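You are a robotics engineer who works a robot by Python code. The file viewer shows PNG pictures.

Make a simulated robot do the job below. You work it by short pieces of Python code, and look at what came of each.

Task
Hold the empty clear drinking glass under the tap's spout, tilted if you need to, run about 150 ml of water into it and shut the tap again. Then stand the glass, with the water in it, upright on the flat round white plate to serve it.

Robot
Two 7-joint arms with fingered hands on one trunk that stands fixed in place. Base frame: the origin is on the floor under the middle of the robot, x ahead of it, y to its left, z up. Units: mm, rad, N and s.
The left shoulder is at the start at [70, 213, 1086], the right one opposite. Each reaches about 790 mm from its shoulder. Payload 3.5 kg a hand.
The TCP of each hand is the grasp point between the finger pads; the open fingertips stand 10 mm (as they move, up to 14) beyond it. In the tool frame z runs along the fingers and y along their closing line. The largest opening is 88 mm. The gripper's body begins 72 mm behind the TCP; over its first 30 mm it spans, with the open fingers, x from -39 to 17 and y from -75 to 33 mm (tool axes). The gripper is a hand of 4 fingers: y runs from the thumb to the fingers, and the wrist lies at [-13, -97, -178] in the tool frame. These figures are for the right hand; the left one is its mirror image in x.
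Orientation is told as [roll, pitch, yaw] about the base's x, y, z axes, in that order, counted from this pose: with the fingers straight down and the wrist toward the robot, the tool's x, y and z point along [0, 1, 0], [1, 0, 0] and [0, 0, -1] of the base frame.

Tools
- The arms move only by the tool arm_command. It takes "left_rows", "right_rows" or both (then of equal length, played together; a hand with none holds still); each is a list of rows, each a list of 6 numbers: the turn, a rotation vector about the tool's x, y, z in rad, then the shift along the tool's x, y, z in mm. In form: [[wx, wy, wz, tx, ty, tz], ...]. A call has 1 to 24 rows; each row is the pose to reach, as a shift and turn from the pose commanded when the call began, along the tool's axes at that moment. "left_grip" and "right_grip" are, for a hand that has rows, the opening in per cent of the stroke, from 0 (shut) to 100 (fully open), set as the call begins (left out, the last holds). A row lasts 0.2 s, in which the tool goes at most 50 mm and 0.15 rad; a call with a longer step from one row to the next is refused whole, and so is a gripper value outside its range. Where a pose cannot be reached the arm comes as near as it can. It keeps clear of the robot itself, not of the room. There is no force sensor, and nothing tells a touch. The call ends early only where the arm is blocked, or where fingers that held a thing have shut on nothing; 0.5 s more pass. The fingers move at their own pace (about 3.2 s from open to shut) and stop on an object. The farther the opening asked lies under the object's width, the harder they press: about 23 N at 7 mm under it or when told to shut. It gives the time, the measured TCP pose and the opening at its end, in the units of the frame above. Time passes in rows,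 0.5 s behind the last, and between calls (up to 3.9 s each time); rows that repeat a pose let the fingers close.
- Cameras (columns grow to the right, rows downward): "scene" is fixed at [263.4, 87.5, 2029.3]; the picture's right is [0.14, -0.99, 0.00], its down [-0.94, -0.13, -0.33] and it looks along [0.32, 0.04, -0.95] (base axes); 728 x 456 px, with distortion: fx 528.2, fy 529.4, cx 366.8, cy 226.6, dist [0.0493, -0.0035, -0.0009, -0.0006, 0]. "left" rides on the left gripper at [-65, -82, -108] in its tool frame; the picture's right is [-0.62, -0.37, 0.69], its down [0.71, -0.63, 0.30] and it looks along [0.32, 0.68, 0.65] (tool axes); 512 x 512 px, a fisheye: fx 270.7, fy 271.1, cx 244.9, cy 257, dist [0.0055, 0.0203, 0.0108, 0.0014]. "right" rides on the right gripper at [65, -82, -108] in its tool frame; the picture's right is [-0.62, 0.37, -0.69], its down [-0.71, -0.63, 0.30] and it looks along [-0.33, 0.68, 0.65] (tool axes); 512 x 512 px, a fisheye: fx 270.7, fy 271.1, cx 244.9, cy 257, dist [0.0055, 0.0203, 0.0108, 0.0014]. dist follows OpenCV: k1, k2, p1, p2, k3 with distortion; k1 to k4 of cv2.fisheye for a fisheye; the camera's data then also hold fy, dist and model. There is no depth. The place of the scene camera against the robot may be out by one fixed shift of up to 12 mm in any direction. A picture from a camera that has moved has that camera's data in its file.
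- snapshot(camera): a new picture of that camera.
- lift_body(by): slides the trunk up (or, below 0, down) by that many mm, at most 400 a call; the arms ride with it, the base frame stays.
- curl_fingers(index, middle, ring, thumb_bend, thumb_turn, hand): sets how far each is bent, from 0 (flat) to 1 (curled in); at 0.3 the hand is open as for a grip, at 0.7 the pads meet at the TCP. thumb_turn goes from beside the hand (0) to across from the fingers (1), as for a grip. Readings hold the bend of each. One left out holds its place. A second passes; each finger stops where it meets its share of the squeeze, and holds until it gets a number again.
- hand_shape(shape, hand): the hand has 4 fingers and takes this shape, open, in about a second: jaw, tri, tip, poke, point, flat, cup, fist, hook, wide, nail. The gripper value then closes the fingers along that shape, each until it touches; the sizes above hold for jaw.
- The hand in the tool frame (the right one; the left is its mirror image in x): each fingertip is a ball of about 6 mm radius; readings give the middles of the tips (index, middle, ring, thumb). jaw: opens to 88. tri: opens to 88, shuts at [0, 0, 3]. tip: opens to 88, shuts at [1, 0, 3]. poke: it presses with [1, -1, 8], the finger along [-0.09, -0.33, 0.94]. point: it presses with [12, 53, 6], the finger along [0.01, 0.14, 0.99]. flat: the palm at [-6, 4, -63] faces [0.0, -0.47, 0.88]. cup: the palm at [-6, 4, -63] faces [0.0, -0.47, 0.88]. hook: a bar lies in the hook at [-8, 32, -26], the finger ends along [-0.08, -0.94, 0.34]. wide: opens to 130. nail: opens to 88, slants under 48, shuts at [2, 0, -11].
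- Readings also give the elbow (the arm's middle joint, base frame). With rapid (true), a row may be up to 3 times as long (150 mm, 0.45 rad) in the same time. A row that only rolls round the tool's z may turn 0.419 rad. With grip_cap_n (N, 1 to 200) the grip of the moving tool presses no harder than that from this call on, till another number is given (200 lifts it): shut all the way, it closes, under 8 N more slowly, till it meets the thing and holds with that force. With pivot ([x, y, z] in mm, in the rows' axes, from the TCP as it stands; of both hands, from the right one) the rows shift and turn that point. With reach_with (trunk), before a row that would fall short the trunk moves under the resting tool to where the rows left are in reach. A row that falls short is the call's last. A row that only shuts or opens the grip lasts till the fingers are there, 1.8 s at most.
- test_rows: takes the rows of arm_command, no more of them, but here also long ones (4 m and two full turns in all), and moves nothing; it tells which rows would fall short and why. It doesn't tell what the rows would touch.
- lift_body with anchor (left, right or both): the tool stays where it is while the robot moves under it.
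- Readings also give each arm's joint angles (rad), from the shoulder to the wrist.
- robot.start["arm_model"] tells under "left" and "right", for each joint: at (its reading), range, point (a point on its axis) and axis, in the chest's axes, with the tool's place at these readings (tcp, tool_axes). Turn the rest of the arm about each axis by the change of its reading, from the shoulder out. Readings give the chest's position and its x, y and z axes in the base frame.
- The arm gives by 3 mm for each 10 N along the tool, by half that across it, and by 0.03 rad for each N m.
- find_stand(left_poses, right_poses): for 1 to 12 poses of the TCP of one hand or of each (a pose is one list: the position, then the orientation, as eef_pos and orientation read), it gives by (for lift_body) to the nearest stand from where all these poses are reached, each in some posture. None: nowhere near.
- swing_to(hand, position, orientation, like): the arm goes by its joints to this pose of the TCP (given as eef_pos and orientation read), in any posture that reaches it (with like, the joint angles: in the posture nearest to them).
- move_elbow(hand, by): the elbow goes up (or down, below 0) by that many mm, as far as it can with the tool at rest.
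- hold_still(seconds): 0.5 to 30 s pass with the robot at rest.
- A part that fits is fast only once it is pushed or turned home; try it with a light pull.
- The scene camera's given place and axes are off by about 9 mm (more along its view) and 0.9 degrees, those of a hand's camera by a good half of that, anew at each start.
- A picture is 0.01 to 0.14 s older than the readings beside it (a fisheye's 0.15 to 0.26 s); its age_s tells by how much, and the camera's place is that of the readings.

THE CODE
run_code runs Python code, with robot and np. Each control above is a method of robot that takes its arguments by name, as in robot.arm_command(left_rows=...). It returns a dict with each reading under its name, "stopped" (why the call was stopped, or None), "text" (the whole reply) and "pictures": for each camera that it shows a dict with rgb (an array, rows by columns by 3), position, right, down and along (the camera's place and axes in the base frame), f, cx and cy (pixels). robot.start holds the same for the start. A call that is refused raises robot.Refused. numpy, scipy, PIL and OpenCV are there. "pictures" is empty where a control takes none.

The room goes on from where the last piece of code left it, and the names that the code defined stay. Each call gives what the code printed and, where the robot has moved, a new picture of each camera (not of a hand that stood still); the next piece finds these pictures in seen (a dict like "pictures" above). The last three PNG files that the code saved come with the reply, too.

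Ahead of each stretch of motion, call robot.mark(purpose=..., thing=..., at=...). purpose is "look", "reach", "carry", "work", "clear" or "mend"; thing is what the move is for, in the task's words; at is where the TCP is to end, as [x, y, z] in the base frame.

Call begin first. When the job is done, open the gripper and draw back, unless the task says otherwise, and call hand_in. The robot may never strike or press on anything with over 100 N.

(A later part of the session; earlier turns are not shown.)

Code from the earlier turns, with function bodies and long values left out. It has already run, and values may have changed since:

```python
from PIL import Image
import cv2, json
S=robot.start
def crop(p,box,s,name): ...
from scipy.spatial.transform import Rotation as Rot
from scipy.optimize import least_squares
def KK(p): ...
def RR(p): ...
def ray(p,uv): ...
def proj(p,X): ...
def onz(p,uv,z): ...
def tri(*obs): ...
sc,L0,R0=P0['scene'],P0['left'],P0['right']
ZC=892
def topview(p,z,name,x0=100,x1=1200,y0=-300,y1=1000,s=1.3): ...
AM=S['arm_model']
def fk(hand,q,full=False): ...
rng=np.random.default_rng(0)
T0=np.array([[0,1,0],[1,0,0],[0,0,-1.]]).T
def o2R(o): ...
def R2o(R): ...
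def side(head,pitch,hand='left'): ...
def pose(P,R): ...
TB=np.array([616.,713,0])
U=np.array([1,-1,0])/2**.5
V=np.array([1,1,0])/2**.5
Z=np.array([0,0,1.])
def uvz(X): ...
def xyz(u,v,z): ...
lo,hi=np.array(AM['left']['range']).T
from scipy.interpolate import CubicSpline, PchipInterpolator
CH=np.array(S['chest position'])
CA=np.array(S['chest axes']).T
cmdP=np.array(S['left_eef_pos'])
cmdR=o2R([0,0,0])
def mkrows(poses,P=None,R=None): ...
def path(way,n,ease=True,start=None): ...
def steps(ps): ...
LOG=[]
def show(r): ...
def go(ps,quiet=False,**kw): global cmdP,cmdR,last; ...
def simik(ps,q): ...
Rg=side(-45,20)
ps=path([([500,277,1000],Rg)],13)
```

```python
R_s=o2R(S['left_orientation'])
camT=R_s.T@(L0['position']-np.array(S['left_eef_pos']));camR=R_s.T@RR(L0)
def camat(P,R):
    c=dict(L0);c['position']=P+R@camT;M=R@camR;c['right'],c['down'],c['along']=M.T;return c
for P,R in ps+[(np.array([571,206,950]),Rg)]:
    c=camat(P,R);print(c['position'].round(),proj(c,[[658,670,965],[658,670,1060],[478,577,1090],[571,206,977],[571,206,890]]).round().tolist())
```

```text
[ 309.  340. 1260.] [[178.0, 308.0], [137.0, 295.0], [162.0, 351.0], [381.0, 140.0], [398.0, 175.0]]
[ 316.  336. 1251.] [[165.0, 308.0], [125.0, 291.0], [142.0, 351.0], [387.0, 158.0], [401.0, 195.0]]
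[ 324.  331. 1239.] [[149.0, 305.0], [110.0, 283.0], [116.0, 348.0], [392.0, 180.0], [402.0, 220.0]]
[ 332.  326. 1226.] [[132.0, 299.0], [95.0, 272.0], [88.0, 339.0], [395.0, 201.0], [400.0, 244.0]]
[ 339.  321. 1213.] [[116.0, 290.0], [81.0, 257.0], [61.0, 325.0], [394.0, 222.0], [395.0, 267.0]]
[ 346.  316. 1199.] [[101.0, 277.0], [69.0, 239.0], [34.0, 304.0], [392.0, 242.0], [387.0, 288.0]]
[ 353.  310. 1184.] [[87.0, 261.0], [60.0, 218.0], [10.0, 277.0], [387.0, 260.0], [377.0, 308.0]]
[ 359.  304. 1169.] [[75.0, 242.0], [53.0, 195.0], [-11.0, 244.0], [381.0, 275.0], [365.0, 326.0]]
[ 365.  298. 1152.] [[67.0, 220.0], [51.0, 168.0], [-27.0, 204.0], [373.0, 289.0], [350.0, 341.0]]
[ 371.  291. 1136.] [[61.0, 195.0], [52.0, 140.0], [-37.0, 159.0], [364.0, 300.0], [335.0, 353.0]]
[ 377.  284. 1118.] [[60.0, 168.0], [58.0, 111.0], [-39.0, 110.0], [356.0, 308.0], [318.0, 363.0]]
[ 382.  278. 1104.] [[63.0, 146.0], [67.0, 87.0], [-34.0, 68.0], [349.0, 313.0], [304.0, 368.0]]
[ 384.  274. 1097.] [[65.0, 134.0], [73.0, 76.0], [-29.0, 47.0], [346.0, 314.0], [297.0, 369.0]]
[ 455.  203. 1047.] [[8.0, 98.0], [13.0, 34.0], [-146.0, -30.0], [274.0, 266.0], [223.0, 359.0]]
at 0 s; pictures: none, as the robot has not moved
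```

```python
robot.mark(purpose='reach',thing='empty clear drinking glass',at=[571,206,950])
r=go(ps,left_grip=100)
print(r['pictures'].keys())
L1=r['pictures']['left'];r1=r
crop(L1,(0,20,160,200),6,'a.png')
crop(L1,(230,230,440,440),5,'b.png')
```

```text
t 3.7 stop None P [496.6, 277.4, 1001.4] err [-3.4  0.4  1.4] rot err [-0.002  0.001 -0.005] gap 87.8 
 bend [0.3, 0.3, 0.3, 0.3, 0.97] tips [[-4.5, 48.8, 1.3], [8.7, 50.3, 3.6], [23.3, 49.3, -0.5], [0.0, -50.3, 0.9]] 
 q [2.555, 0.351, -0.641, 2.393, -1.236, 0.691, 0.138] elbow [240.2, 328.3, 1301.5] chest [2.2, 1.2, 1086.4]
dict_keys([])
Traceback (most recent call last):
  File "code8", line 5, in <module>
    L1=r['pictures']['left'];r1=r
       ~~~~~~~~~~~~~^^^^^^^^
KeyError: 'left'
at 4 s; pictures: scene, left
```

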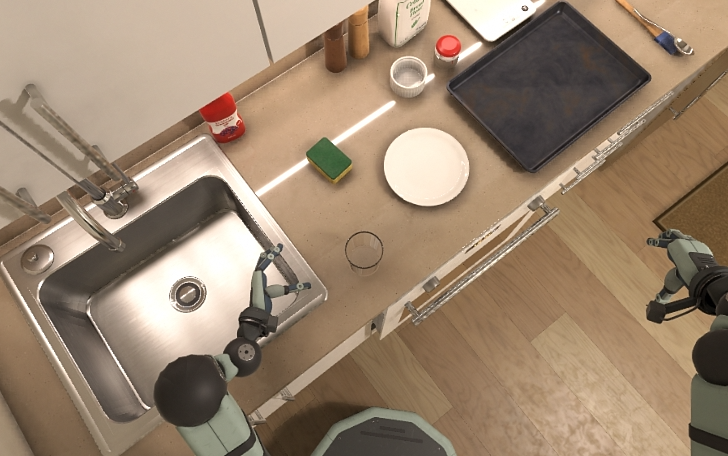

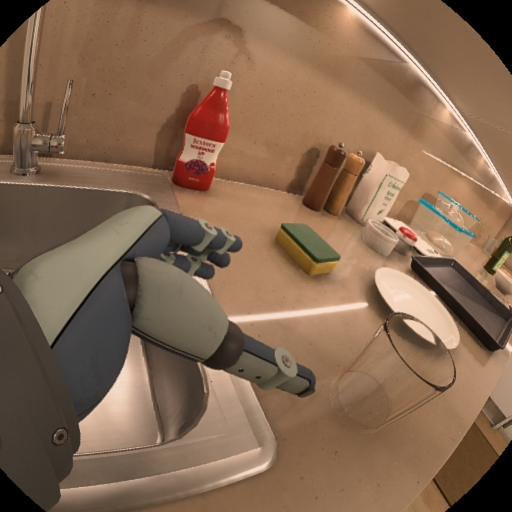

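```python
L1=seen['left'];sc1=seen['scene'];r1=last
s2=robot.snapshot(camera='scene');print(s2['text'][:300]);sc1b=s2['pictures']['scene']
L1b=robot.snapshot(camera='left')['pictures']['left']
print({k:v for k,v in L1.items() if k!='rgb'})
print('rim',tri((sc1,(364,250)),(L1,(420,351))))
crop(L1b,(0,50,120,190),7,'a.png')
crop(L1b,(315,295,475,445),6,'b.png')
crop(sc1b,(230,210,400,340),6,'c.png')
```

```text
taken
{'position': array([ 382.3,  275.8, 1100. ]), 'right': array([ 0.355, -0.869,  0.345]), 'down': array([-0.417, -0.478, -0.773]), 'along': array([ 0.836,  0.131, -0.532]), 'f': 270.7, 'cx': 244.9, 'cy': 257.0, 'fy': 271.1, 'dist': array([0.005, 0.02 , 0.011, 0.001]), 'model': 'fisheye', 'age_s': 0.235}
rim (array([566.143, 132.73 , 987.278]), array([3.071, 3.071]))
at 4 s; pictures: a.png, b.png, c.png
```

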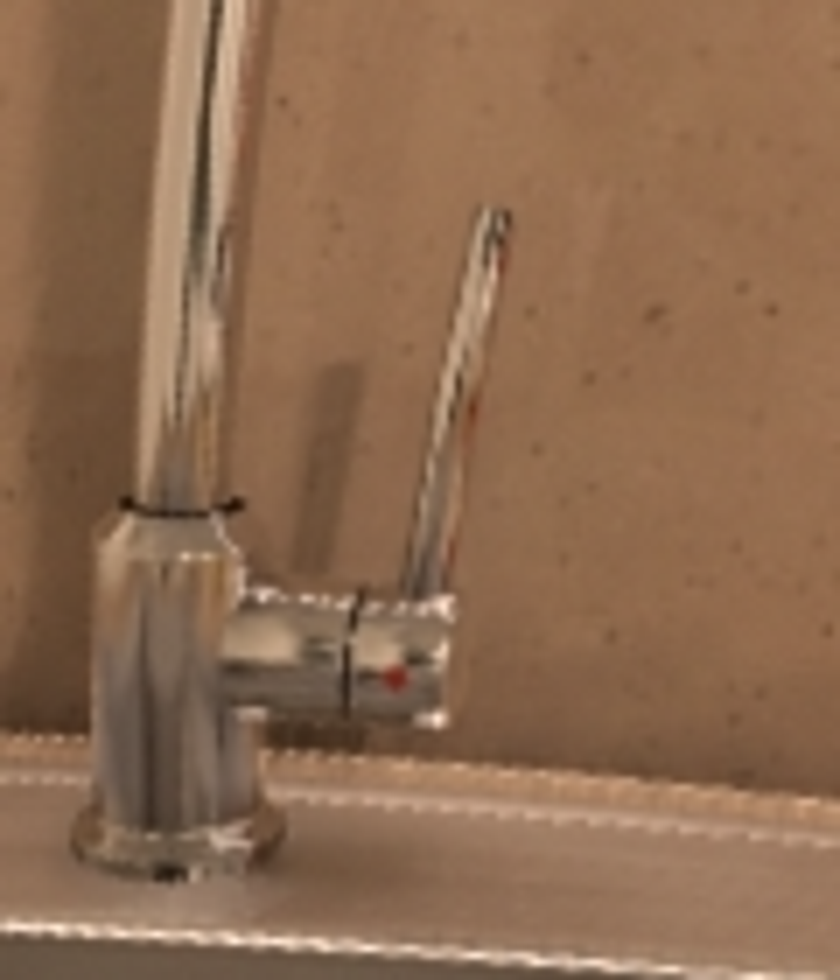

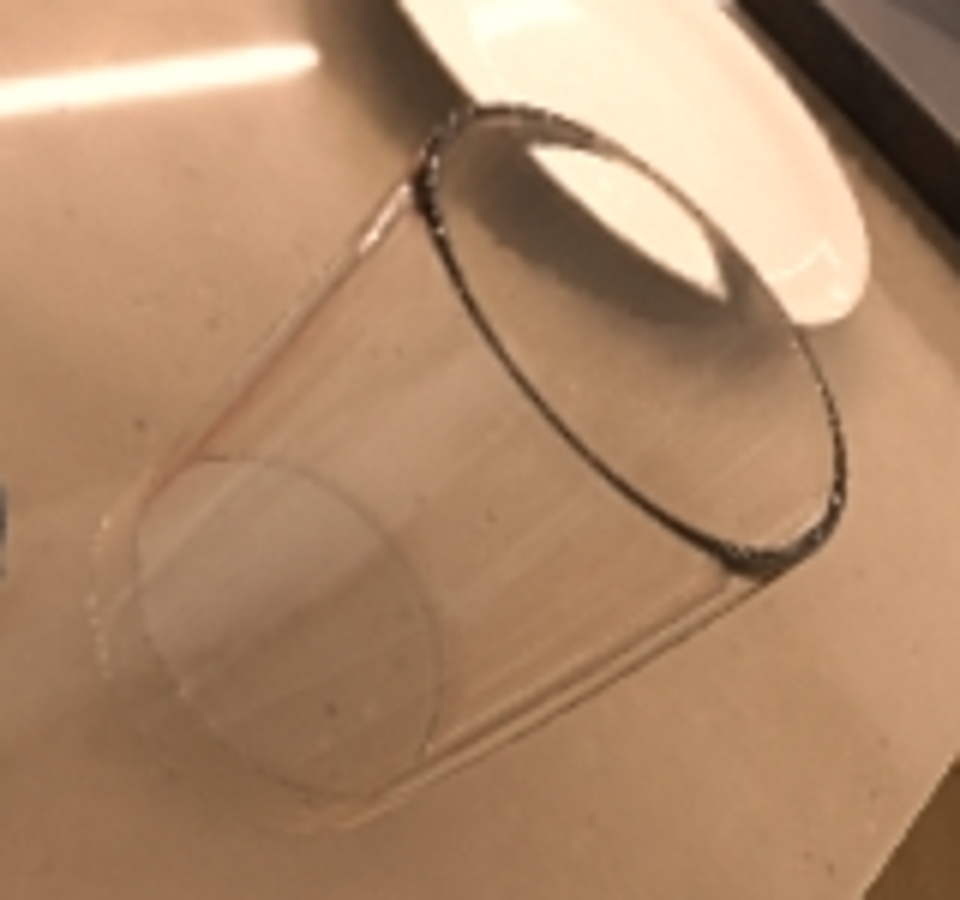

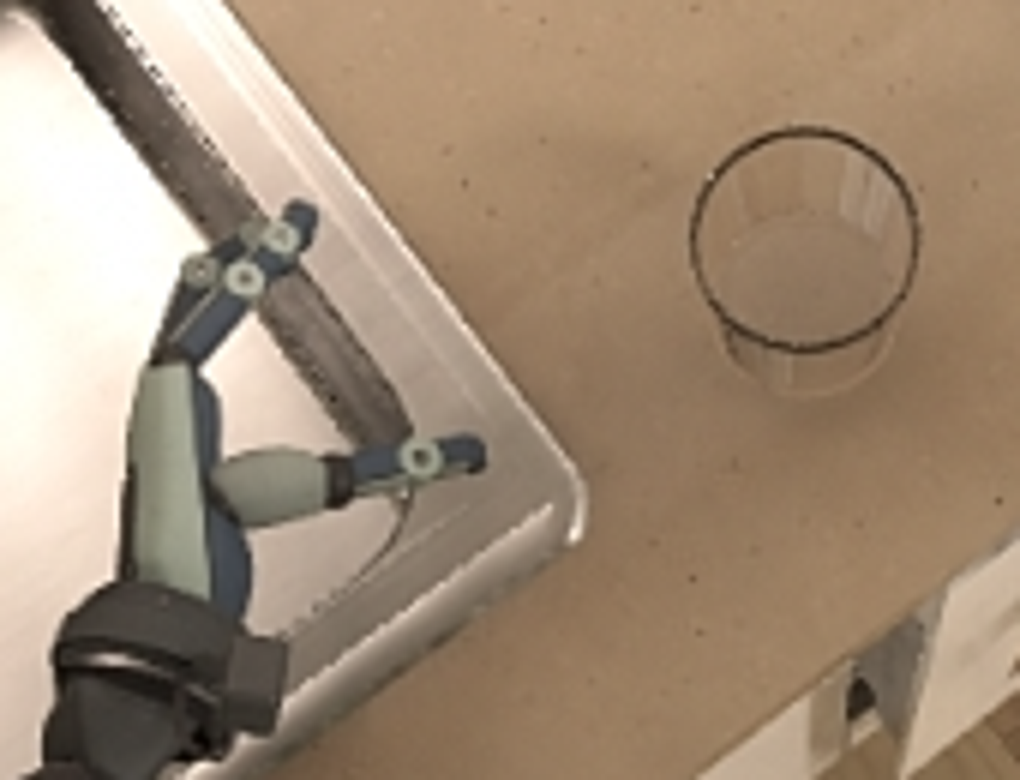

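```python
def tiles(items,name,half=12,s=10,cols=5):
    W=2*half*s;rows=(len(items)+cols-1)//cols;out=np.zeros((rows*(W+4),cols*(W+4),3),np.uint8)
    for i,(lab,p,uv) in enumerate(items):
        M=np.array([[s,0,W/2-s*uv[0]],[0,s,W/2-s*uv[1]]],float)
        t=cv2.warpAffine(np.array(p['rgb']).astype(np.uint8),M,(W,W),flags=cv2.INTER_CUBIC)
        cv2.drawMarker(t,(W//2,W//2),(0,255,255),cv2.MARKER_CROSS,10,1);cv2.putText(t,lab,(2,14),0,.5,(0,0,255),1)
        out[(i//cols)*(W+4):(i//cols)*(W+4)+W,(i%cols)*(W+4):(i%cols)*(W+4)+W]=t
    Image.fromarray(out).save(name)
PIC={'sc':sc1b,'L0':L0,'L1':L1b,'R0':R0}
F={'drain':{'sc':(187.5,294),'L0':(329.5,364.5)},
'knob':{'sc':(32.5,256.5),'L0':(185,429)},
'dot':{'sc':(133.3,190.5),'L1':(55.9,146.4)},
'cap':{'L0':(148,173),'L1':(226,72)},
'mill1':{'L0':(204,84),'L1':(341,145)},
'mill2':{'L0':(211,68),'L1':(359,153)},
'lid':{'sc':(448,44),'L0':(286.5,41),'R0':(176.5,75),'L1':(408,233)},
'spA':{'sc':(324.5,137),'L0':(280.5,131),'L1':(303,223)},
'spB':{'sc':(351,161.5),'L0':(315,112.5),'L1':(340,257)},
'spC':{'sc':(333,178.5),'L0':(319.5,131),'L1':(318,262)},
'spD':{'sc':(306,153),'L0':(281.5,150),'L1':(281,224)},
}
tiles([(k+' '+c,PIC[c],uv) for k,v in F.items() for c,uv in v.items()],'a.png',half=10,s=10,cols=6)
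tp=np.array(r1['left_fingertips']);W1=np.array(r1['left_eef_pos'])+tp@o2R(r1['left_orientation']).T
WR=np.array(r1['right_eef_pos'])+np.array(r1['right_fingertips'])@o2R(r1['right_orientation']).T
it=[('sc%d'%i,sc1b,proj(sc1b,W1[i])) for i in range(4)]+[('L%d'%i,L1b,proj(L1b,W1[i])) for i in range(4)]+[('scR%d'%i,sc1b,proj(sc1b,WR[i])) for i in range(4)]
print([(a,c.round(1)) for a,b,c in it])
tiles(it,'b.png',half=20,s=7,cols=4)
```

```text
[('sc0', array([275.3, 253. ])), ('sc1', array([275., 255.])), ('sc2', array([272.7, 259.6])), ('sc3', array([303.2, 292.6])), ('L0', array([231.3, 248.3])), ('L1', array([221.6, 261.8])), ('L2', array([205.6, 275.7])), ('L3', array([297.4, 386.2])), ('scR0', array([651.2, 249.7])), ('scR1', array([660.1, 250.2])), ('scR2', array([670.6, 250.7])), ('scR3', array([657.2, 312.5]))]
at 4 s; pictures: a.png, b.png
```

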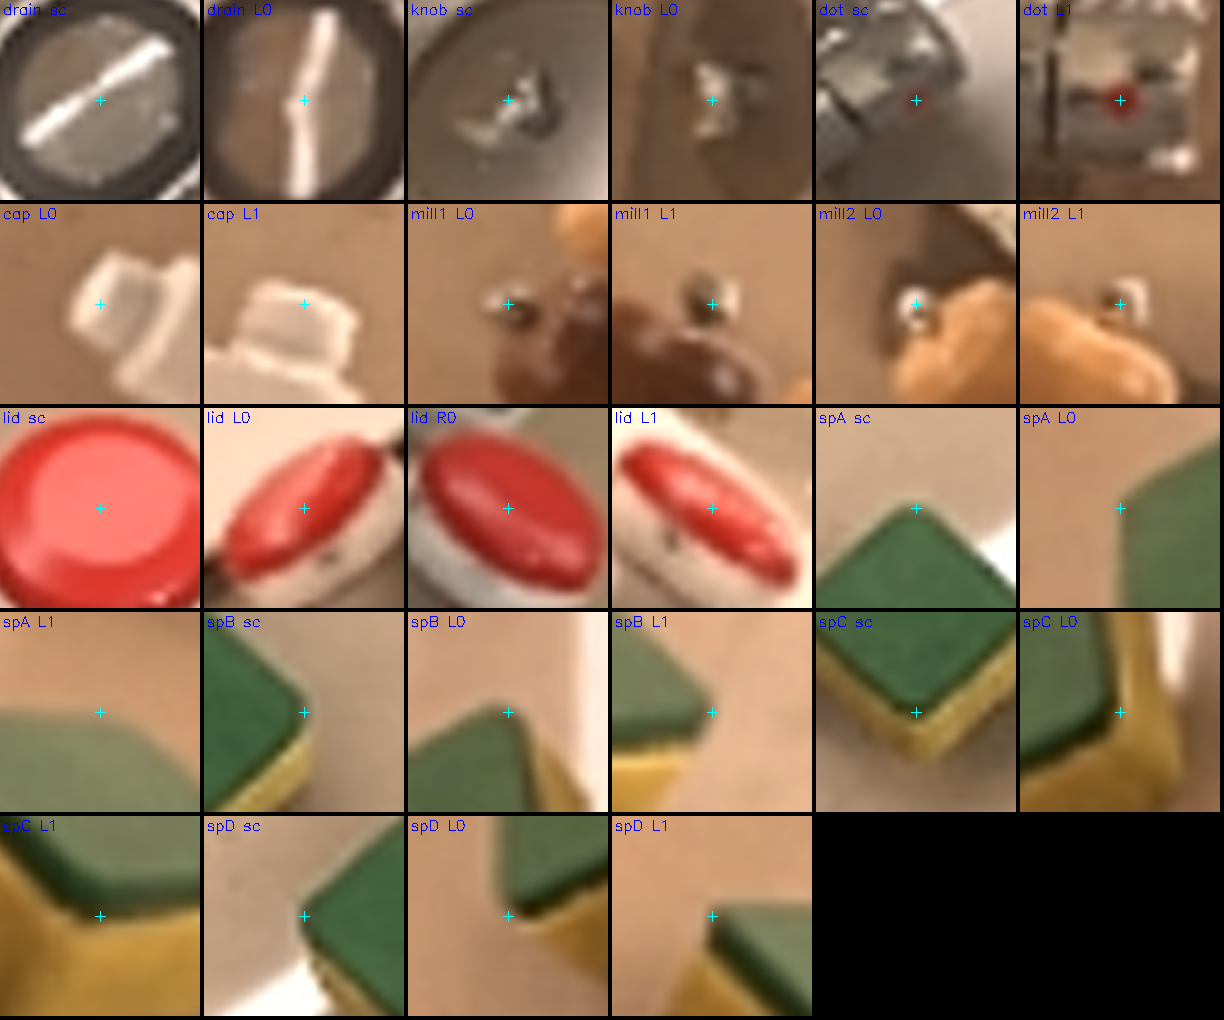

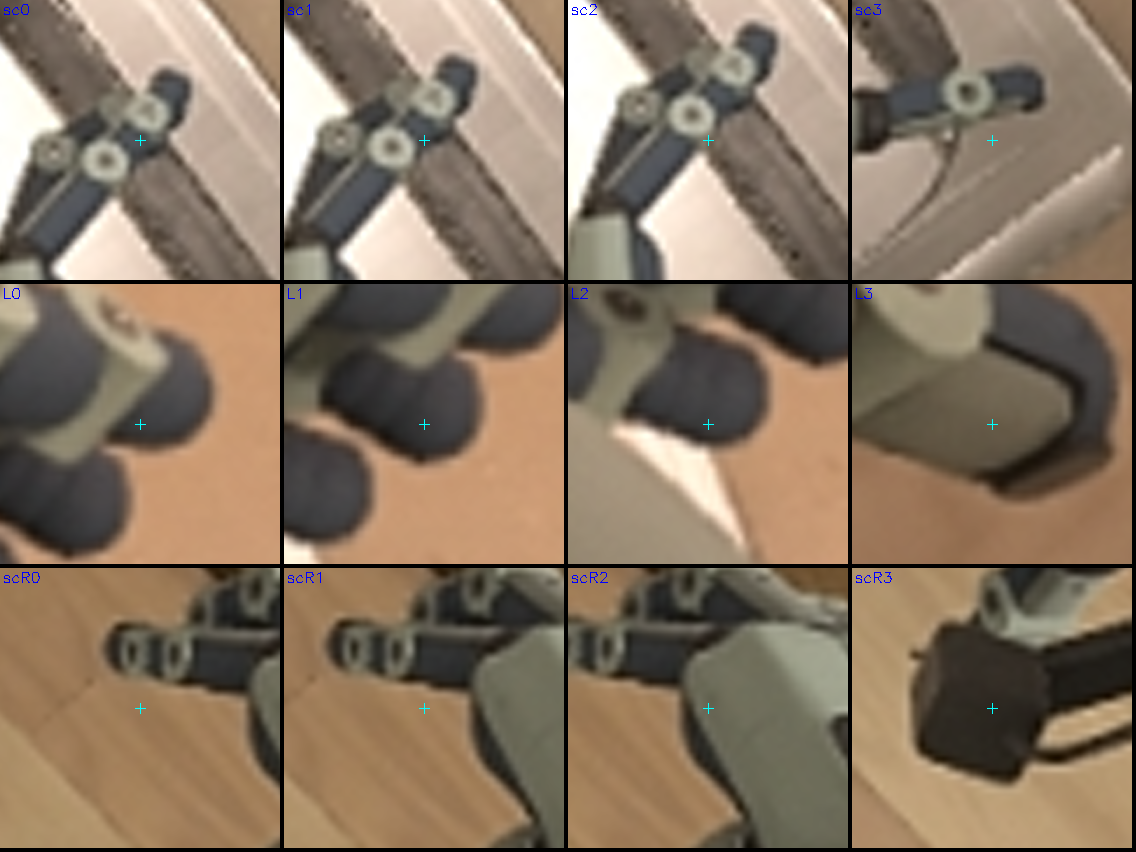

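```python
from scipy.ndimage import map_coordinates, gaussian_filter
F['knob']['sc']=(33.5,256.7);F['knob']['L0']=(185.3,429);F['cap']={'L0':(147.5,172),'L1':(226,70.8)}
F['mill1']={'L0':(204.3,84.3),'L1':(341,144.5)};F['mill2']={'L0':(211,68.5),'L1':(359.3,152.8)}
F['lid']={'sc':(448,44.6),'L0':(286.5,41.2),'R0':(176.7,75.4),'L1':(407.8,233.6)}
F['spA']={'sc':(324.3,136.7),'L0':(280.8,130),'L1':(304.5,223.6)};F['spB']={'sc':(351,161),'L0':(315.6,112),'L1':(339.5,257)}
F['spC']={'sc':(333,177.8),'L0':(318,130.4),'L1':(318.5,259.5)};F['spD']={'sc':(306,152.2),'L0':(281.4,149),'L1':(282,223.3)}
def circ(c,r,n=48):
    a=np.arange(n)*2*np.pi/n;return np.array(c)+r*np.c_[np.cos(a),np.sin(a),0*a]
def ringpts(p,uv,mode,w=4):
    g=np.array(p['rgb']).astype(float).mean(2);out=[]
    for i in range(len(uv)):
        t=uv[(i+1)%len(uv)]-uv[i-1];n=np.array([t[1],-t[0]]);n/=np.linalg.norm(n)
        if n@(uv[i]-uv.mean(0))<0:n=-n
        s=np.arange(-w,w,.1);v=map_coordinates(g,(uv[i][1]+s*n[1],uv[i][0]+s*n[0]),order=3)
        k=np.argmin(v) if mode=='dark' else np.argmin(np.gradient(gaussian_filter(v,3)))
        out.append(uv[i]+s[k]*n)
    return np.array(out)
def ell(pts,n=40):
    (cx,cy),(a,b),an=cv2.fitEllipse(np.array(pts,np.float32));t=np.arange(n)*2*np.pi/n;an=np.radians(an)
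    return np.c_[cx+a/2*np.cos(t)*np.cos(an)-b/2*np.sin(t)*np.sin(an),cy+a/2*np.cos(t)*np.sin(an)+b/2*np.sin(t)*np.cos(an)]
def un(pts,x0,y0,s): return np.array(pts,float)/s+[x0-.5,y0-.5]
C={}
C['g0']={'sc':ringpts(sc,ell(un([(480,168),(742,420),(480,670),(218,420),(290,250),(670,590)],295,215,14)),'dark',2),
 'L0':ringpts(L0,ell(un([(430,152),(603,290),(320,510),(178,380),(280,205),(500,448)],330,90,8)),'dark',2)}
C['g1']={'sc':ringpts(sc1b,ell(un([(805,131),(918,240),(805,349),(692,240),(725,163),(885,317)],230,210,6)),'dark',2),
 'L1':ringpts(L1b,ell(un([(500,108),(425,190),(520,380),(650,510),(770,562),(842,470),(790,320),(640,165)],315,295,6)),'dark',2.5)}
C['in']={'L1':un([(230,458),(330,487),(410,570),(441,680),(420,760),(350,797),(250,765),(180,690),(135,560),(160,490)],315,295,6)}
C['pl']={}
for c,ctr in dict(sc=(426.3,166.5),L0=(363.5,61),R0=(76,107)).items():
    uv=proj(PIC[c],circ([800,25,912],99,40));uv+=np.array(ctr)-(uv.max(0)+uv.min(0))/2
    C['pl'][c]=ringpts(PIC[c],ell(ringpts(PIC[c],uv,'edge',5)),'edge',2)
KN=[('sc',W1[0],(279.6,245.6),.7),('sc',W1[3],(307.8,285.2),.8),('sc',WR[0],(649.5,241),1),('L1',W1[0],(233.4,243.7),1.5),('L1',W1[1],(221.9,259.2),1.5),('L1',W1[2],(206.3,271.1),1.5),('L1',W1[3],(303.5,381.5),4)]
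def corr(p,x):
    c=dict(p);R=RR(p);c['position']=np.array(p['position'])+R@x[3:6];M=R@Rot.from_rotvec(x[:3]).as_matrix();c['right'],c['down'],c['along']=M.T;return c
def cres(p,pts,c,r):
    uv=proj(p,circ(c,r,180));d=np.linalg.norm(pts[:,None]-uv[None],axis=2);k=d.argmin(1)
    t=uv[(k+1)%180]-uv[k-1];t/=np.linalg.norm(t,axis=1,keepdims=True);e=pts-uv[k];return e[:,0]*t[:,1]-e[:,1]*t[:,0]
def BA():
    global CAL,G,FX,CP
    names=list(F);Ls=[k for k in PIC if k[0]=='L']
    def cams(x):
        o={'sc':corr(PIC['sc'],x[:6]),'R0':corr(R0,x[12:18])}
        for i,k in enumerate(Ls): o[k]=corr(PIC[k],x[6:12]+x[30+6*i:36+6*i])
        return o
    n0=30+6*len(Ls)
    def f(x):
        cp=cams(x);g=x[18:30];res=[x[:3]/.01,x[3:6]/8,x[6:9]/.006,x[9:12]/3,x[12:15]/.006,x[15:18]/3,x[30:n0]/np.tile([.002]*3+[.6]*3,len(Ls))]
        for i,k in enumerate(names):
            for c,uv in F[k].items(): res.append((proj(cp[c],x[n0+3*i:n0+3*i+3])-uv)/.5)
        for c,X,uv,s in KN: res.append((proj(cp[c],X)-uv)/s)
        for k,(c0,r) in dict(g0=([g[0],g[1],g[4]],g[5]),g1=([g[2],g[3],g[4]],g[5]),pl=(g[6:9],g[9]),**{'in':([g[2],g[3],g[10]],g[11])}).items():
            for c,pts in C[k].items(): res.append(cres(cp[c],pts,c0,r)/.8)
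        return np.concatenate(res)
    x0=np.r_[np.zeros(18),571,206,566,133,985,38,800,25,912,99,900,30,np.zeros(6*len(Ls)),np.concatenate([tri(*[(PIC[c],uv) for c,uv in F[k].items()])[0] for k in names])]
    r=least_squares(f,x0,loss='soft_l1',x_scale='jac',max_nfev=60);x=r.x
    sd=np.sqrt(np.diag(np.linalg.inv(r.jac.T@r.jac)))
    CAL={'scene':x[:6],'left':x[6:12],'right':x[12:18]};G=x[18:30];FX={k:x[n0+3*i:n0+3*i+3] for i,k in enumerate(names)};CP=cams(x)
    print(CAL,'\nG',G,'\nsd',sd[18:30],'\nrms',np.sqrt(np.mean(r.fun**2)),np.sort(abs(r.fun))[-8:]);print(FX)
BA()
```

```text
{'scene': array([ -0.011,   0.01 ,   0.001, -17.304,   2.664, -15.769]), 'left': array([ 0.007, -0.   ,  0.009, -0.912,  3.658, -0.992]), 'right': array([-0.003,  0.003,  0.002,  0.854, -0.606,  0.632])} 
G [552.479 213.076 551.175 140.206 993.922  38.668 791.335  26.097 923.847  99.467 912.733  32.038] 
sd [1.314 0.794 1.284 0.792 1.404 0.178 2.399 1.191 2.285 0.466 1.81  0.391] 
rms 0.6085945477857467 [2.163 2.34  2.612 2.637 2.737 2.864 2.892 2.925]
{'drain': array([453.27 , 564.823, 736.503]), 'knob': array([460.813, 840.03 , 924.282]), 'dot': array([628.276, 659.018, 954.986]), 'cap': array([ 819.714,  499.849, 1126.859]), 'mill1': array([1048.667,  278.222, 1076.403]), 'mill2': array([1094.473,  227.418, 1077.925]), 'lid': array([1101.24 ,    6.132,  955.62 ]), 'spA': array([826.664, 270.981, 934.845]), 'spB': array([774.487, 198.955, 932.091]), 'spC': array([727.006, 232.799, 932.919]), 'spD': array([782.075, 305.41 , 932.963])}
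at 4 s; pictures: none, as the robot has not moved
```

```python
def planeview(p,O,A,B,ra,rb,s,name,grid=20,circles=()):
    a=np.arange(ra[0],ra[1],1/s);b=np.arange(rb[1],rb[0],-1/s);BB,AA=np.meshgrid(b,a,indexing='ij')
    uv=proj(p,O+AA.reshape(-1,1)*A+BB.reshape(-1,1)*B).reshape(*AA.shape,2).astype(np.float32)
    im=cv2.remap(np.array(p['rgb']).astype(np.uint8),uv[...,0],uv[...,1],cv2.INTER_CUBIC);ov=im.copy()
    for x in range(int(np.ceil(ra[0]/grid)*grid),int(ra[1]),grid):
        k=int((x-ra[0])*s);cv2.line(ov,(k,0),(k,im.shape[0]),(0,255,255),1)
        for I in(im,ov):cv2.putText(I,str(x),(k+2,12),0,.45,(0,0,255))
    for y in range(int(np.ceil(rb[0]/grid)*grid),int(rb[1]),grid):
        k=int((rb[1]-y)*s);cv2.line(ov,(0,k),(im.shape[1],k),(0,255,255),1)
        for I in(im,ov):cv2.putText(I,str(y),(2,k-2),0,.45,(0,0,255))
    im=cv2.addWeighted(im,.7,ov,.3,0)
    for x,y,r in circles: cv2.circle(im,(int((x-ra[0])*s),int((rb[1]-y)*s)),int(r*s),(255,0,0),1)
    if name: Image.fromarray(im).save(name)
    return im
P1=np.array(r1['left_eef_pos']);R1=o2R(r1['left_orientation']);fw=np.cross(R1[:,1],Z)
planeview(CP['sc'],P1+[0,0,8],-R1[:,1],fw,(-100,120),(-160,60),4,'a.png',circles=[(0,0,38)])
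tb=onz(CP['sc'],(115.5,209.5),906);print('tap base',tb,onz(CP['L1'],(25,169.5),906))
print('sink corner',tri((CP['sc'],(326.5,297)),(CP['L0'],(447,193)),(CP['L1'],(276,462))))
print('dir',onz(CP['sc'],(385,309),902),onz(CP['sc'],(690,85),902),onz(CP['sc'],(225,432),902),onz(CP['sc'],(204,133),904),onz(CP['sc'],(0,262),904),onz(CP['sc'],(245,97),902))
TB=np.array([tb[0],tb[1],0])
print('spout',[ (uvz(a),b) for a,b in [tri((CP['sc'],(121.5,247)),(CP['L0'],(167,356)))]], 'dot',uvz(FX['dot']),'drain',uvz(FX['drain']),'bottle',uvz(FX['cap']))
planeview(CP['L1'],TB,U,Z,(-40,140),(890,1110),4,'b.png')
planeview(CP['sc'],TB,U,Z,(-40,140),(890,1110),4,'c.png');
```

```text
tap base [594.502 710.792 906.   ] [598.151 709.407 906.   ]
sink corner (array([458.117, 208.129, 908.247]), array([1.093, 1.045, 0.529]))
dir [451.157  79.803 902.   ] [1101.219 -597.185  902.   ] [166.649 367.076 902.   ] [812.237 559.931 904.   ] [444.68  918.273 904.   ] [923.667 483.876 902.   ]
spout [(array([   4.918, -187.   , 1103.348]), array([0.516, 0.516]))] dot [ 60.491 -12.728 954.986] drain [   3.349 -203.082  736.503] bottle [ 308.408   10.091 1126.859]
at 4 s; pictures: a.png, b.png, c.png
```

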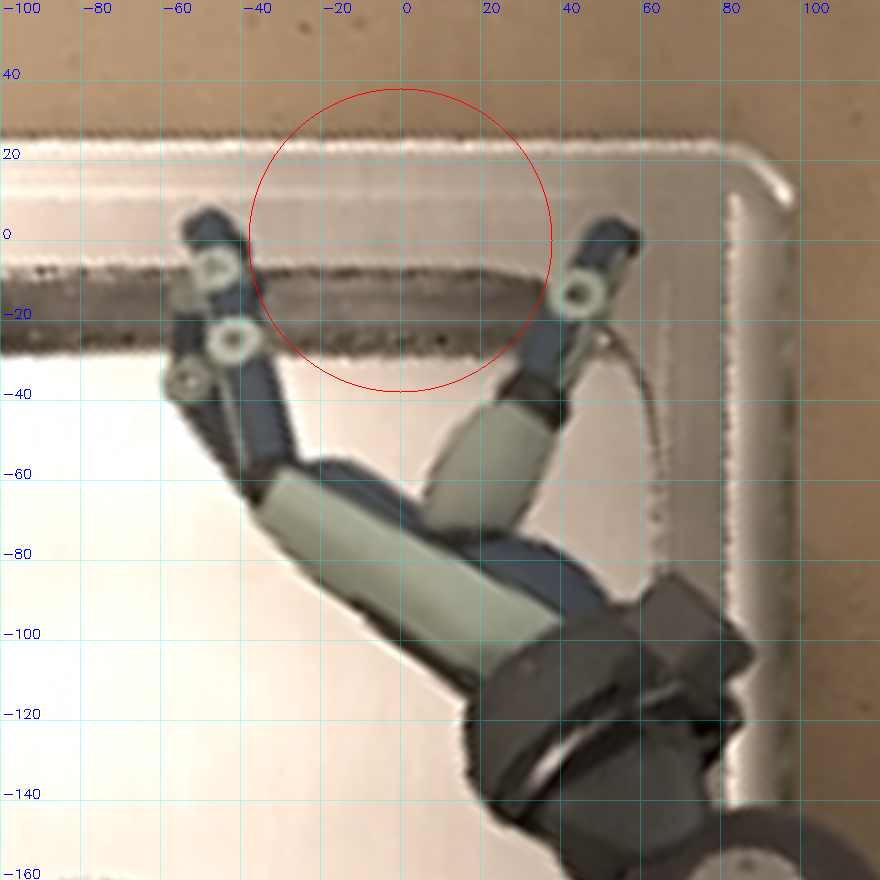

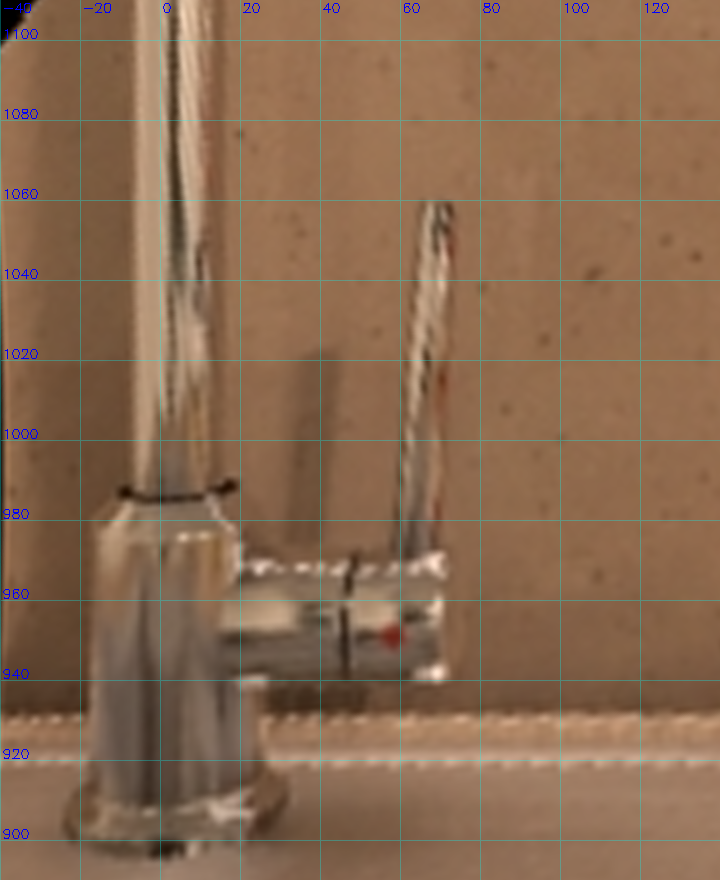

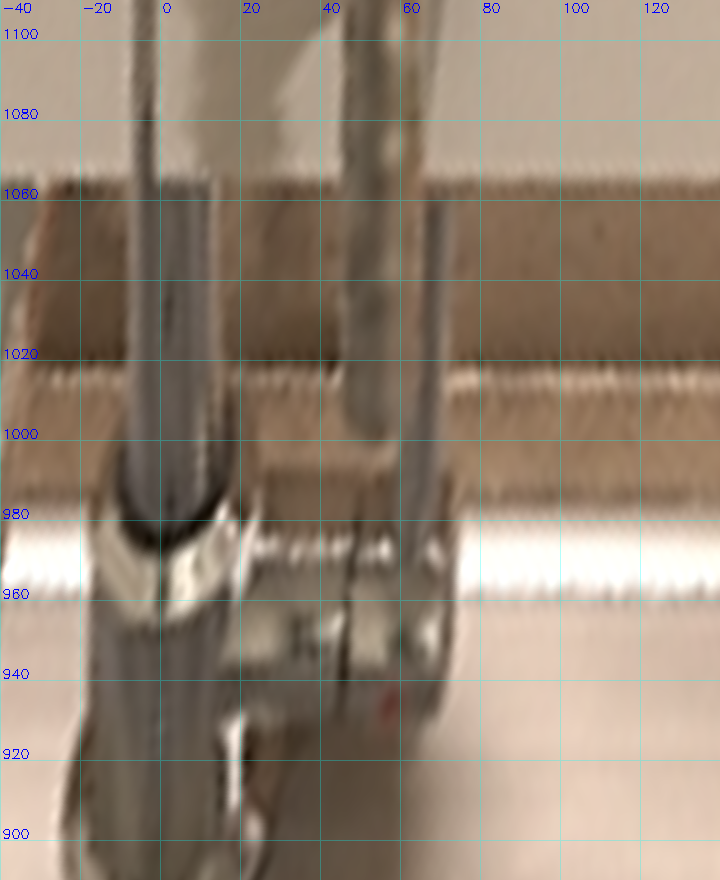

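```python
Rg=side(-50,20);fw=np.cross(Rg[:,1],Z)
GC=np.array([551.2,140.2,960.])
robot.mark(purpose='reach',thing='empty clear drinking glass',at=[551,140,960])
r=robot.curl_fingers(index=.2,middle=.2,ring=.08,thumb_bend=.2,hand='left');show(r)
ps=path([(GC-fw*62+[0,0,4],Rg)],5);print(steps(ps))
print(simik(ps,r['left_joint angles'])[-1])
r2=go(ps)
```

```text
t 4.6 stop None P [496.5, 277.5, 1001.4] err [-3.5  0.5  1.4] rot err [-0.002  0.001 -0.005] gap 100.5 
 bend [0.22, 0.2, 0.08, 0.14, 1.0] tips [[-6.3, 58.3, -1.7], [9.2, 63.9, 1.7], [26.6, 74.8, -12.5], [1.0, -56.2, -2.3]] 
 q [2.555, 0.353, -0.641, 2.395, -1.236, 0.691, 0.138] elbow [240.2, 328.3, 1301.5] chest [2.2, 1.2, 1086.4]
(np.float64(28.51604436094439), 0.025666606646975457)
(array([ 2.34 ,  0.266, -0.327,  2.367, -1.24 ,  0.929,  0.067]), array([[  69.859,  146.673, 1086.272],
       [  69.89 ,  214.173, 1086.278],
       [ 131.314,  237.331, 1145.664],
       [ 291.816,  300.453, 1262.974],
       [ 301.229,  318.603, 1040.432],
       [ 326.944,  256.814, 1013.045],
       [ 378.845,  246.395,  997.973]]), np.float64(0.0034542637077906477))
t 6.0 stop None P [507.5, 188.1, 964.5] err [-3.847  0.405  0.5  ] rot err [-0.002  0.001 -0.002] gap 101.3 
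 bend [0.21, 0.2, 0.08, 0.15, 1.0] tips [[-6.9, 59.4, -1.6], [9.2, 63.9, 1.7], [26.6, 74.8, -12.5], [1.0, -56.2, -2.3]] 
 q [2.365, 0.354, -0.293, 2.391, -1.199, 0.909, 0.002] elbow [280.9, 324.7, 1262.7] chest [2.4, 0.9, 1086.3]
at 6 s; pictures: scene, left
```

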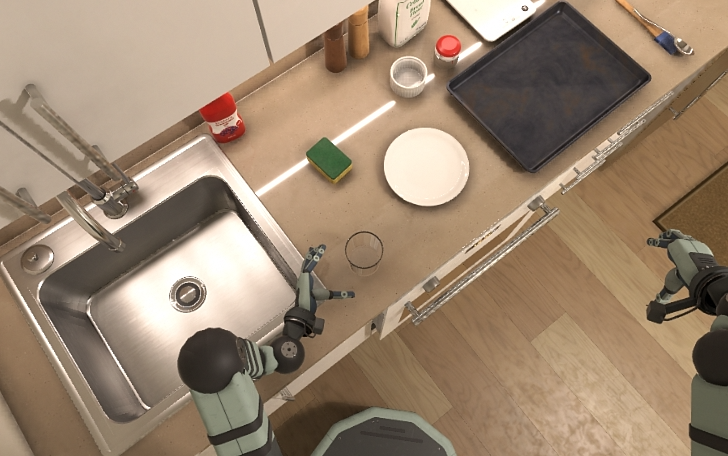

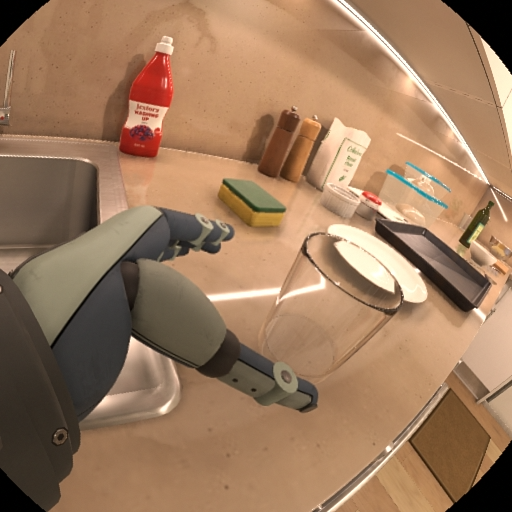

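```python
cmdP=cmdP+np.array([-3.6,.4,.8])
L2=robot.snapshot(camera='left')['pictures']['left'];PIC['L2']=L2;c2=corr(L2,CAL['left'])
def overlay(p,curves,box,s,name,pts=()):
    im=np.array(Image.fromarray(np.array(p['rgb']).astype(np.uint8)).crop(box).resize((int((box[2]-box[0])*s),int((box[3]-box[1])*s)),Image.BICUBIC))
    for X in curves:
        for uv in (proj(p,X).reshape(-1,2)+.5-box[:2])*s:
            if np.all(np.abs(uv)<5000): cv2.circle(im,(int(uv[0]),int(uv[1])),1,(0,255,255),-1)
    for X in pts:
        uv=(proj(p,X)+.5-box[:2])*s;cv2.drawMarker(im,(int(uv[0]),int(uv[1])),(0,255,0),cv2.MARKER_CROSS,9,1)
    if name: Image.fromarray(im).save(name)
    return im
overlay(c2,[circ([G[2],G[3],G[4]],G[5]),circ([G[2],G[3],G[10]],G[11]),circ([G[2],G[3],903],34)],(240,215,420,395),6,'a.png')
ks=['dot','cap','mill1','mill2','lid','spA','spB','spC','spD'];print({k:proj(c2,FX[k]).round(1) for k in ks})
tiles([(k,L2,proj(c2,FX[k])) for k in ks],'b.png',half=10)
crop(L2,(240,215,420,395),6,'c.png')
```

```text
{'dot': array([ -0.7, 114.8]), 'cap': array([164.7,  33.7]), 'mill1': array([292. , 106.3]), 'mill2': array([313.2, 115.1]), 'lid': array([369.8, 196. ]), 'spA': array([249.2, 177.7]), 'spB': array([283.4, 205.8]), 'spC': array([255.4, 204.7]), 'spD': array([221.3, 175.7])}
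at 6 s; pictures: a.png, b.png, c.png
```

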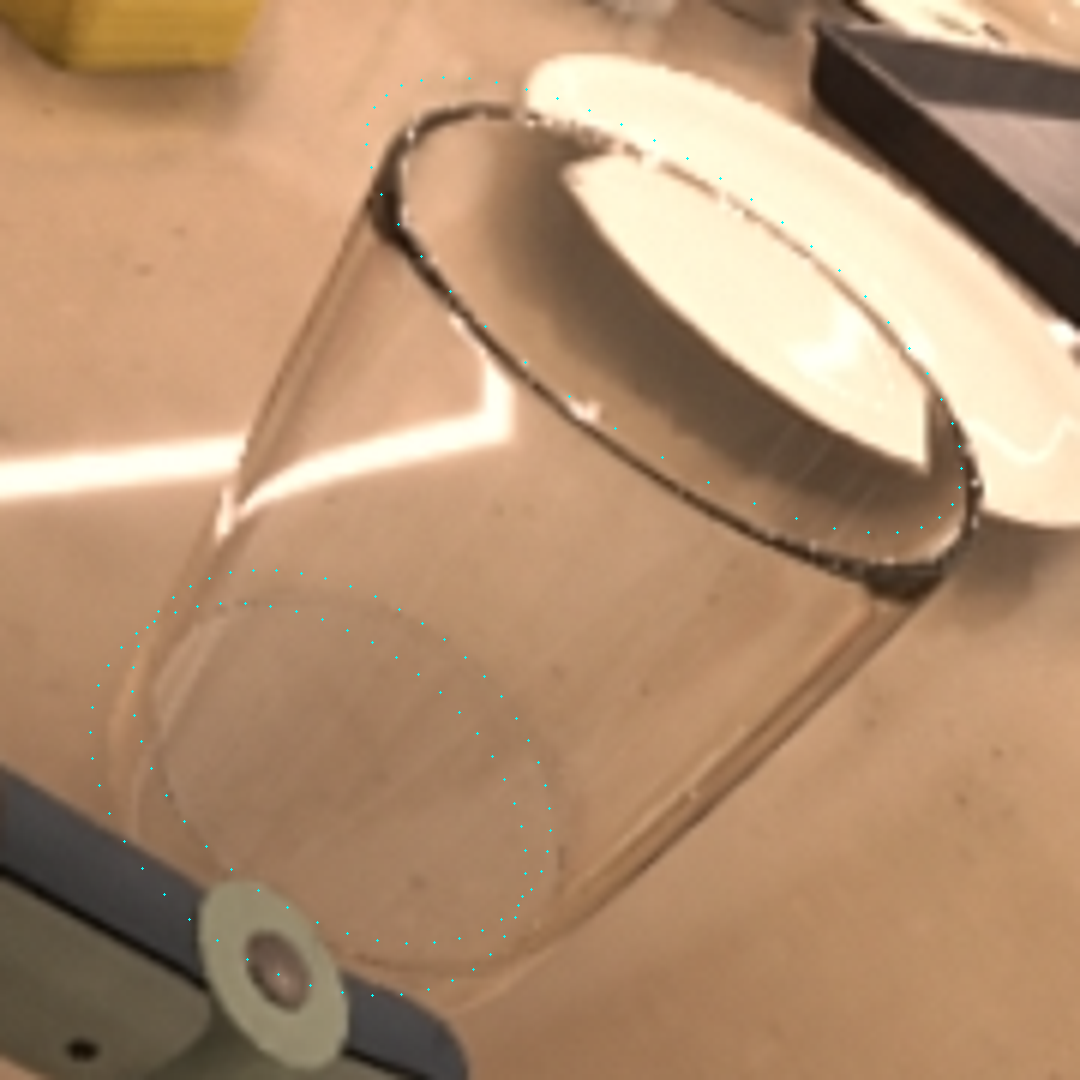

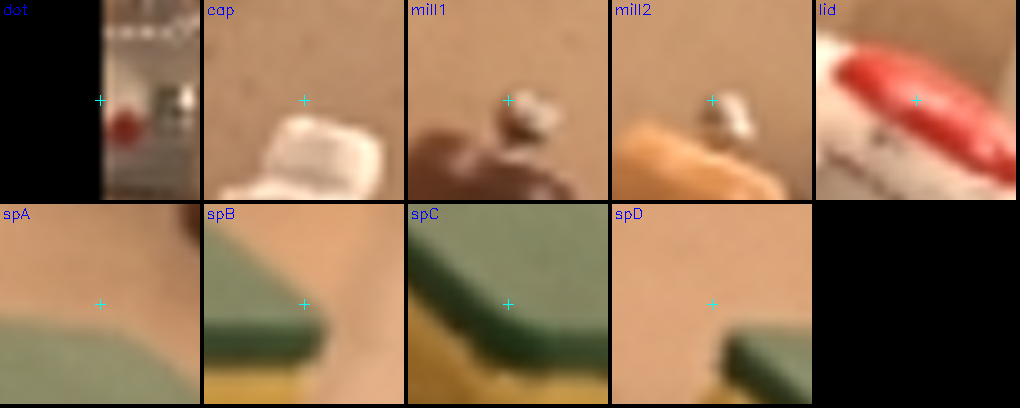

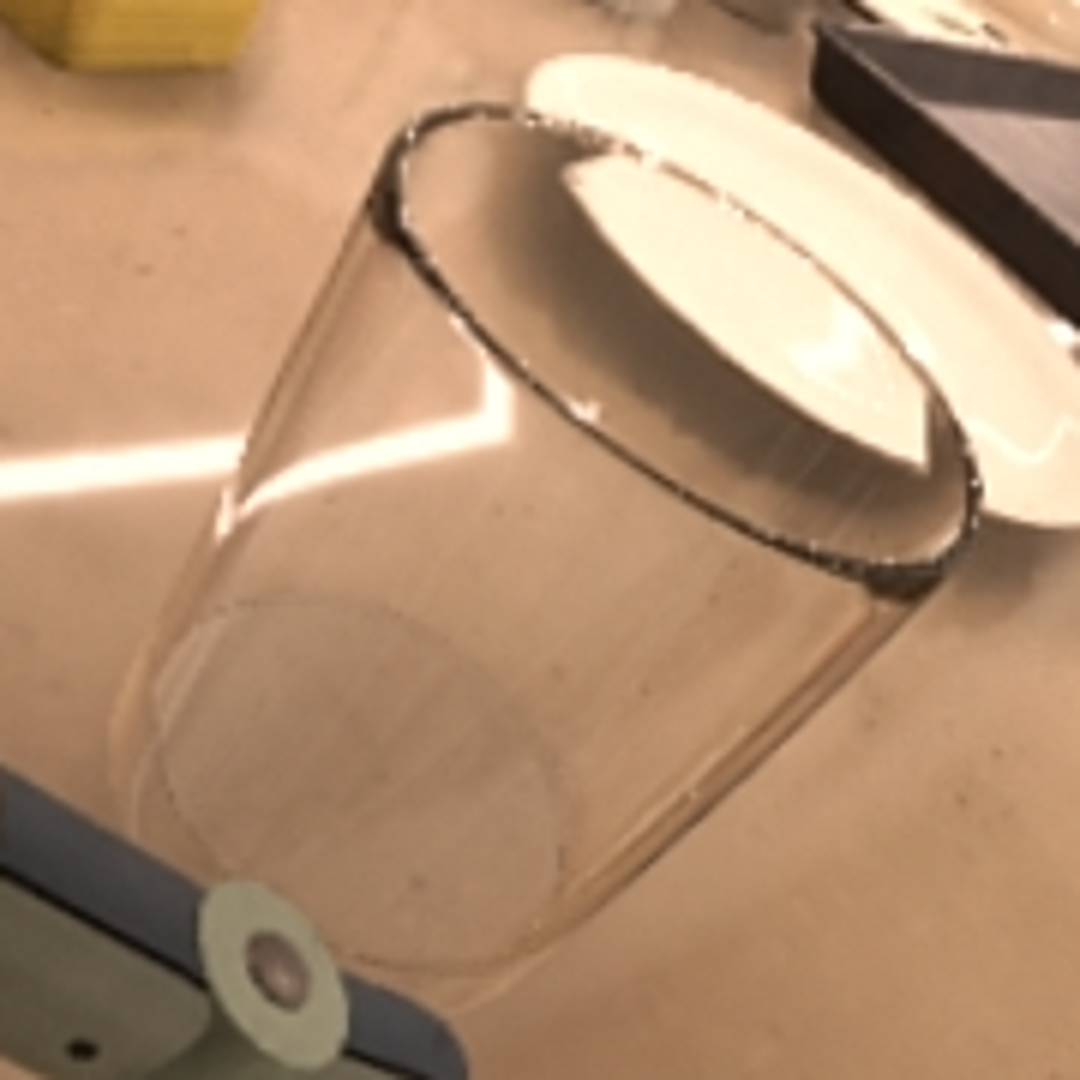

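```python
for L,r in((L0,S),(L1,r1),(L1b,r1),(L2,r2),(seen['left'],r2)):
    R=o2R(r['left_orientation']);print(R.T@(L['position']-np.array(r['left_eef_pos'])),Rot.from_matrix(camR.T@R.T@RR(L)).as_rotvec())
for k,uv in dict(dot=(1.8,117.7),cap=(167.1,36.7),mill1=(294.1,107.9),mill2=(314.8,116.9),lid=(371.7,197.2),spA=(251.3,180.7),spB=(285.3,208.3),spC=(257.8,207.5),spD=(223.3,178.4)).items(): F[k]['L2']=uv
C['g1']['L2']=un([(480,108),(420,128),(392,180),(415,255),(490,348),(620,452),(760,532),(900,575),(955,555),(975,490),(955,420),(890,328),(790,242),(680,173)],240,215,6)
C['in']['L2']=un([(290,594),(400,625),(490,690),(550,785),(562,860),(530,940),(450,968),(350,950),(200,845),(165,760),(160,690),(210,612)],240,215,6)
import inspect
def BA(sr=.005,st=1.2):
    global CAL,G,FX,CP
    names=list(F);Ls=[k for k in PIC if k[0]=='L']
    def cams(x):
        o={'sc':corr(PIC['sc'],x[:6]),'R0':corr(R0,x[12:18])}
        for i,k in enumerate(Ls): o[k]=corr(PIC[k],x[6:12]+x[30+6*i:36+6*i])
        return o
    n0=30+6*len(Ls)
    def f(x):
        cp=cams(x);g=x[18:30];res=[x[:3]/.01,x[3:6]/8,x[6:9]/.006,x[9:12]/3,x[12:15]/.008,x[15:18]/3,x[30:n0]/np.tile([sr]*3+[st]*3,len(Ls))]
        for i,k in enumerate(names):
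            for c,uv in F[k].items(): res.append((proj(cp[c],x[n0+3*i:n0+3*i+3])-uv)/.5)
        for c,X,uv,s in KN: res.append((proj(cp[c] if c=='sc' else corr(PIC[c],x[6:12]),X)-uv)/s)
        for k,(c0,r) in dict(g0=([g[0],g[1],g[4]],g[5]),g1=([g[2],g[3],g[4]],g[5]),pl=(g[6:9],g[9]),**{'in':([g[2],g[3],g[10]],g[11])}).items():
            for c,pts in C[k].items(): res.append(cres(cp[c],pts,c0,r)/.8)
        return np.concatenate(res)
    x0=np.r_[np.zeros(18),G,np.zeros(6*len(Ls)),np.concatenate([tri(*[(PIC[c],uv) for c,uv in F[k].items()])[0] for k in names])]
    r=least_squares(f,x0,loss='soft_l1',x_scale='jac',max_nfev=60);x=r.x
    sd=np.sqrt(np.diag(np.linalg.inv(r.jac.T@r.jac)))
    CAL={'scene':x[:6],'left':x[6:12],'right':x[12:18]};G=x[18:30];FX={k:x[n0+3*i:n0+3*i+3] for i,k in enumerate(names)};CP=cams(x)
    print(CAL,x[30:n0].reshape(-1,6),'\nG',G,'\nsd',sd[18:30],'\nrms',np.sqrt(np.mean(r.fun**2)),np.sort(abs(r.fun))[-8:]);print(FX)
BA()
overlay(CP['L2'],[circ([G[2],G[3],G[4]],G[5]),circ([G[2],G[3],G[10]],G[11]),circ([G[2],G[3],900],33)],(240,215,420,395),6,'a.png')
def csc(p): return corr(p,CAL['scene'])
def cl(p): return corr(p,CAL['left'])
P2=np.array(r2['left_eef_pos']);R2=o2R(r2['left_orientation'])
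d=np.array([G[2],G[3],0])-P2
planeview(csc(seen['scene']),P2+[0,0,8],-R2[:,1],fw,(-100,120),(-120,120),4,'b.png',circles=[(-d@R2[:,1],d@fw,38)]);
```

```text
[ -63.284  -83.945 -108.516] [-0.  0.  0.]
[ -64.91   -82.06  -108.821] [ 0.    -0.001  0.002]
[ -64.91   -82.06  -108.821] [ 0.    -0.001  0.002]
[ -65.068  -82.081 -108.812] [-0.001  0.003  0.002]
[ -65.068  -82.081 -108.812] [-0.001  0.003  0.002]
{'scene': array([ -0.013,   0.007,   0.003, -13.476,   0.786, -15.11 ]), 'left': array([ 0.005,  0.   ,  0.008, -1.025,  3.432, -0.345]), 'right': array([-0.004,  0.004,  0.   ,  0.309, -0.231,  0.907])} [[ 0.002  0.001  0.003  0.092 -0.317 -0.527]
 [ 0.     0.001  0.     0.117  1.788  0.428]
 [ 0.003 -0.005  0.001 -1.411 -1.818 -0.307]] 
G [552.979 212.363 551.509 139.214 992.248  38.718 791.209  25.266 922.127  99.447 910.826  31.932] 
sd [1.344 0.895 1.301 0.853 2.028 0.184 2.401 1.339 2.741 0.461 2.366 0.289] 
rms 0.608178579132678 [2.061 2.47  2.632 2.703 2.736 2.804 2.824 3.079]
{'drain': array([453.439, 565.737, 734.373]), 'knob': array([461.512, 840.817, 923.682]), 'dot': array([630.099, 659.865, 952.287]), 'cap': array([ 824.682,  500.79 , 1124.679]), 'mill1': array([1049.168,  277.069, 1074.692]), 'mill2': array([1094.806,  226.502, 1075.809]), 'lid': array([1100.637,    5.196,  954.187]), 'spA': array([827.871, 270.2  , 932.136]), 'spB': array([774.503, 198.392, 930.453]), 'spC': array([727.267, 232.151, 931.24 ]), 'spD': array([782.716, 304.826, 930.885])}
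at 6 s; pictures: a.png, b.png
```

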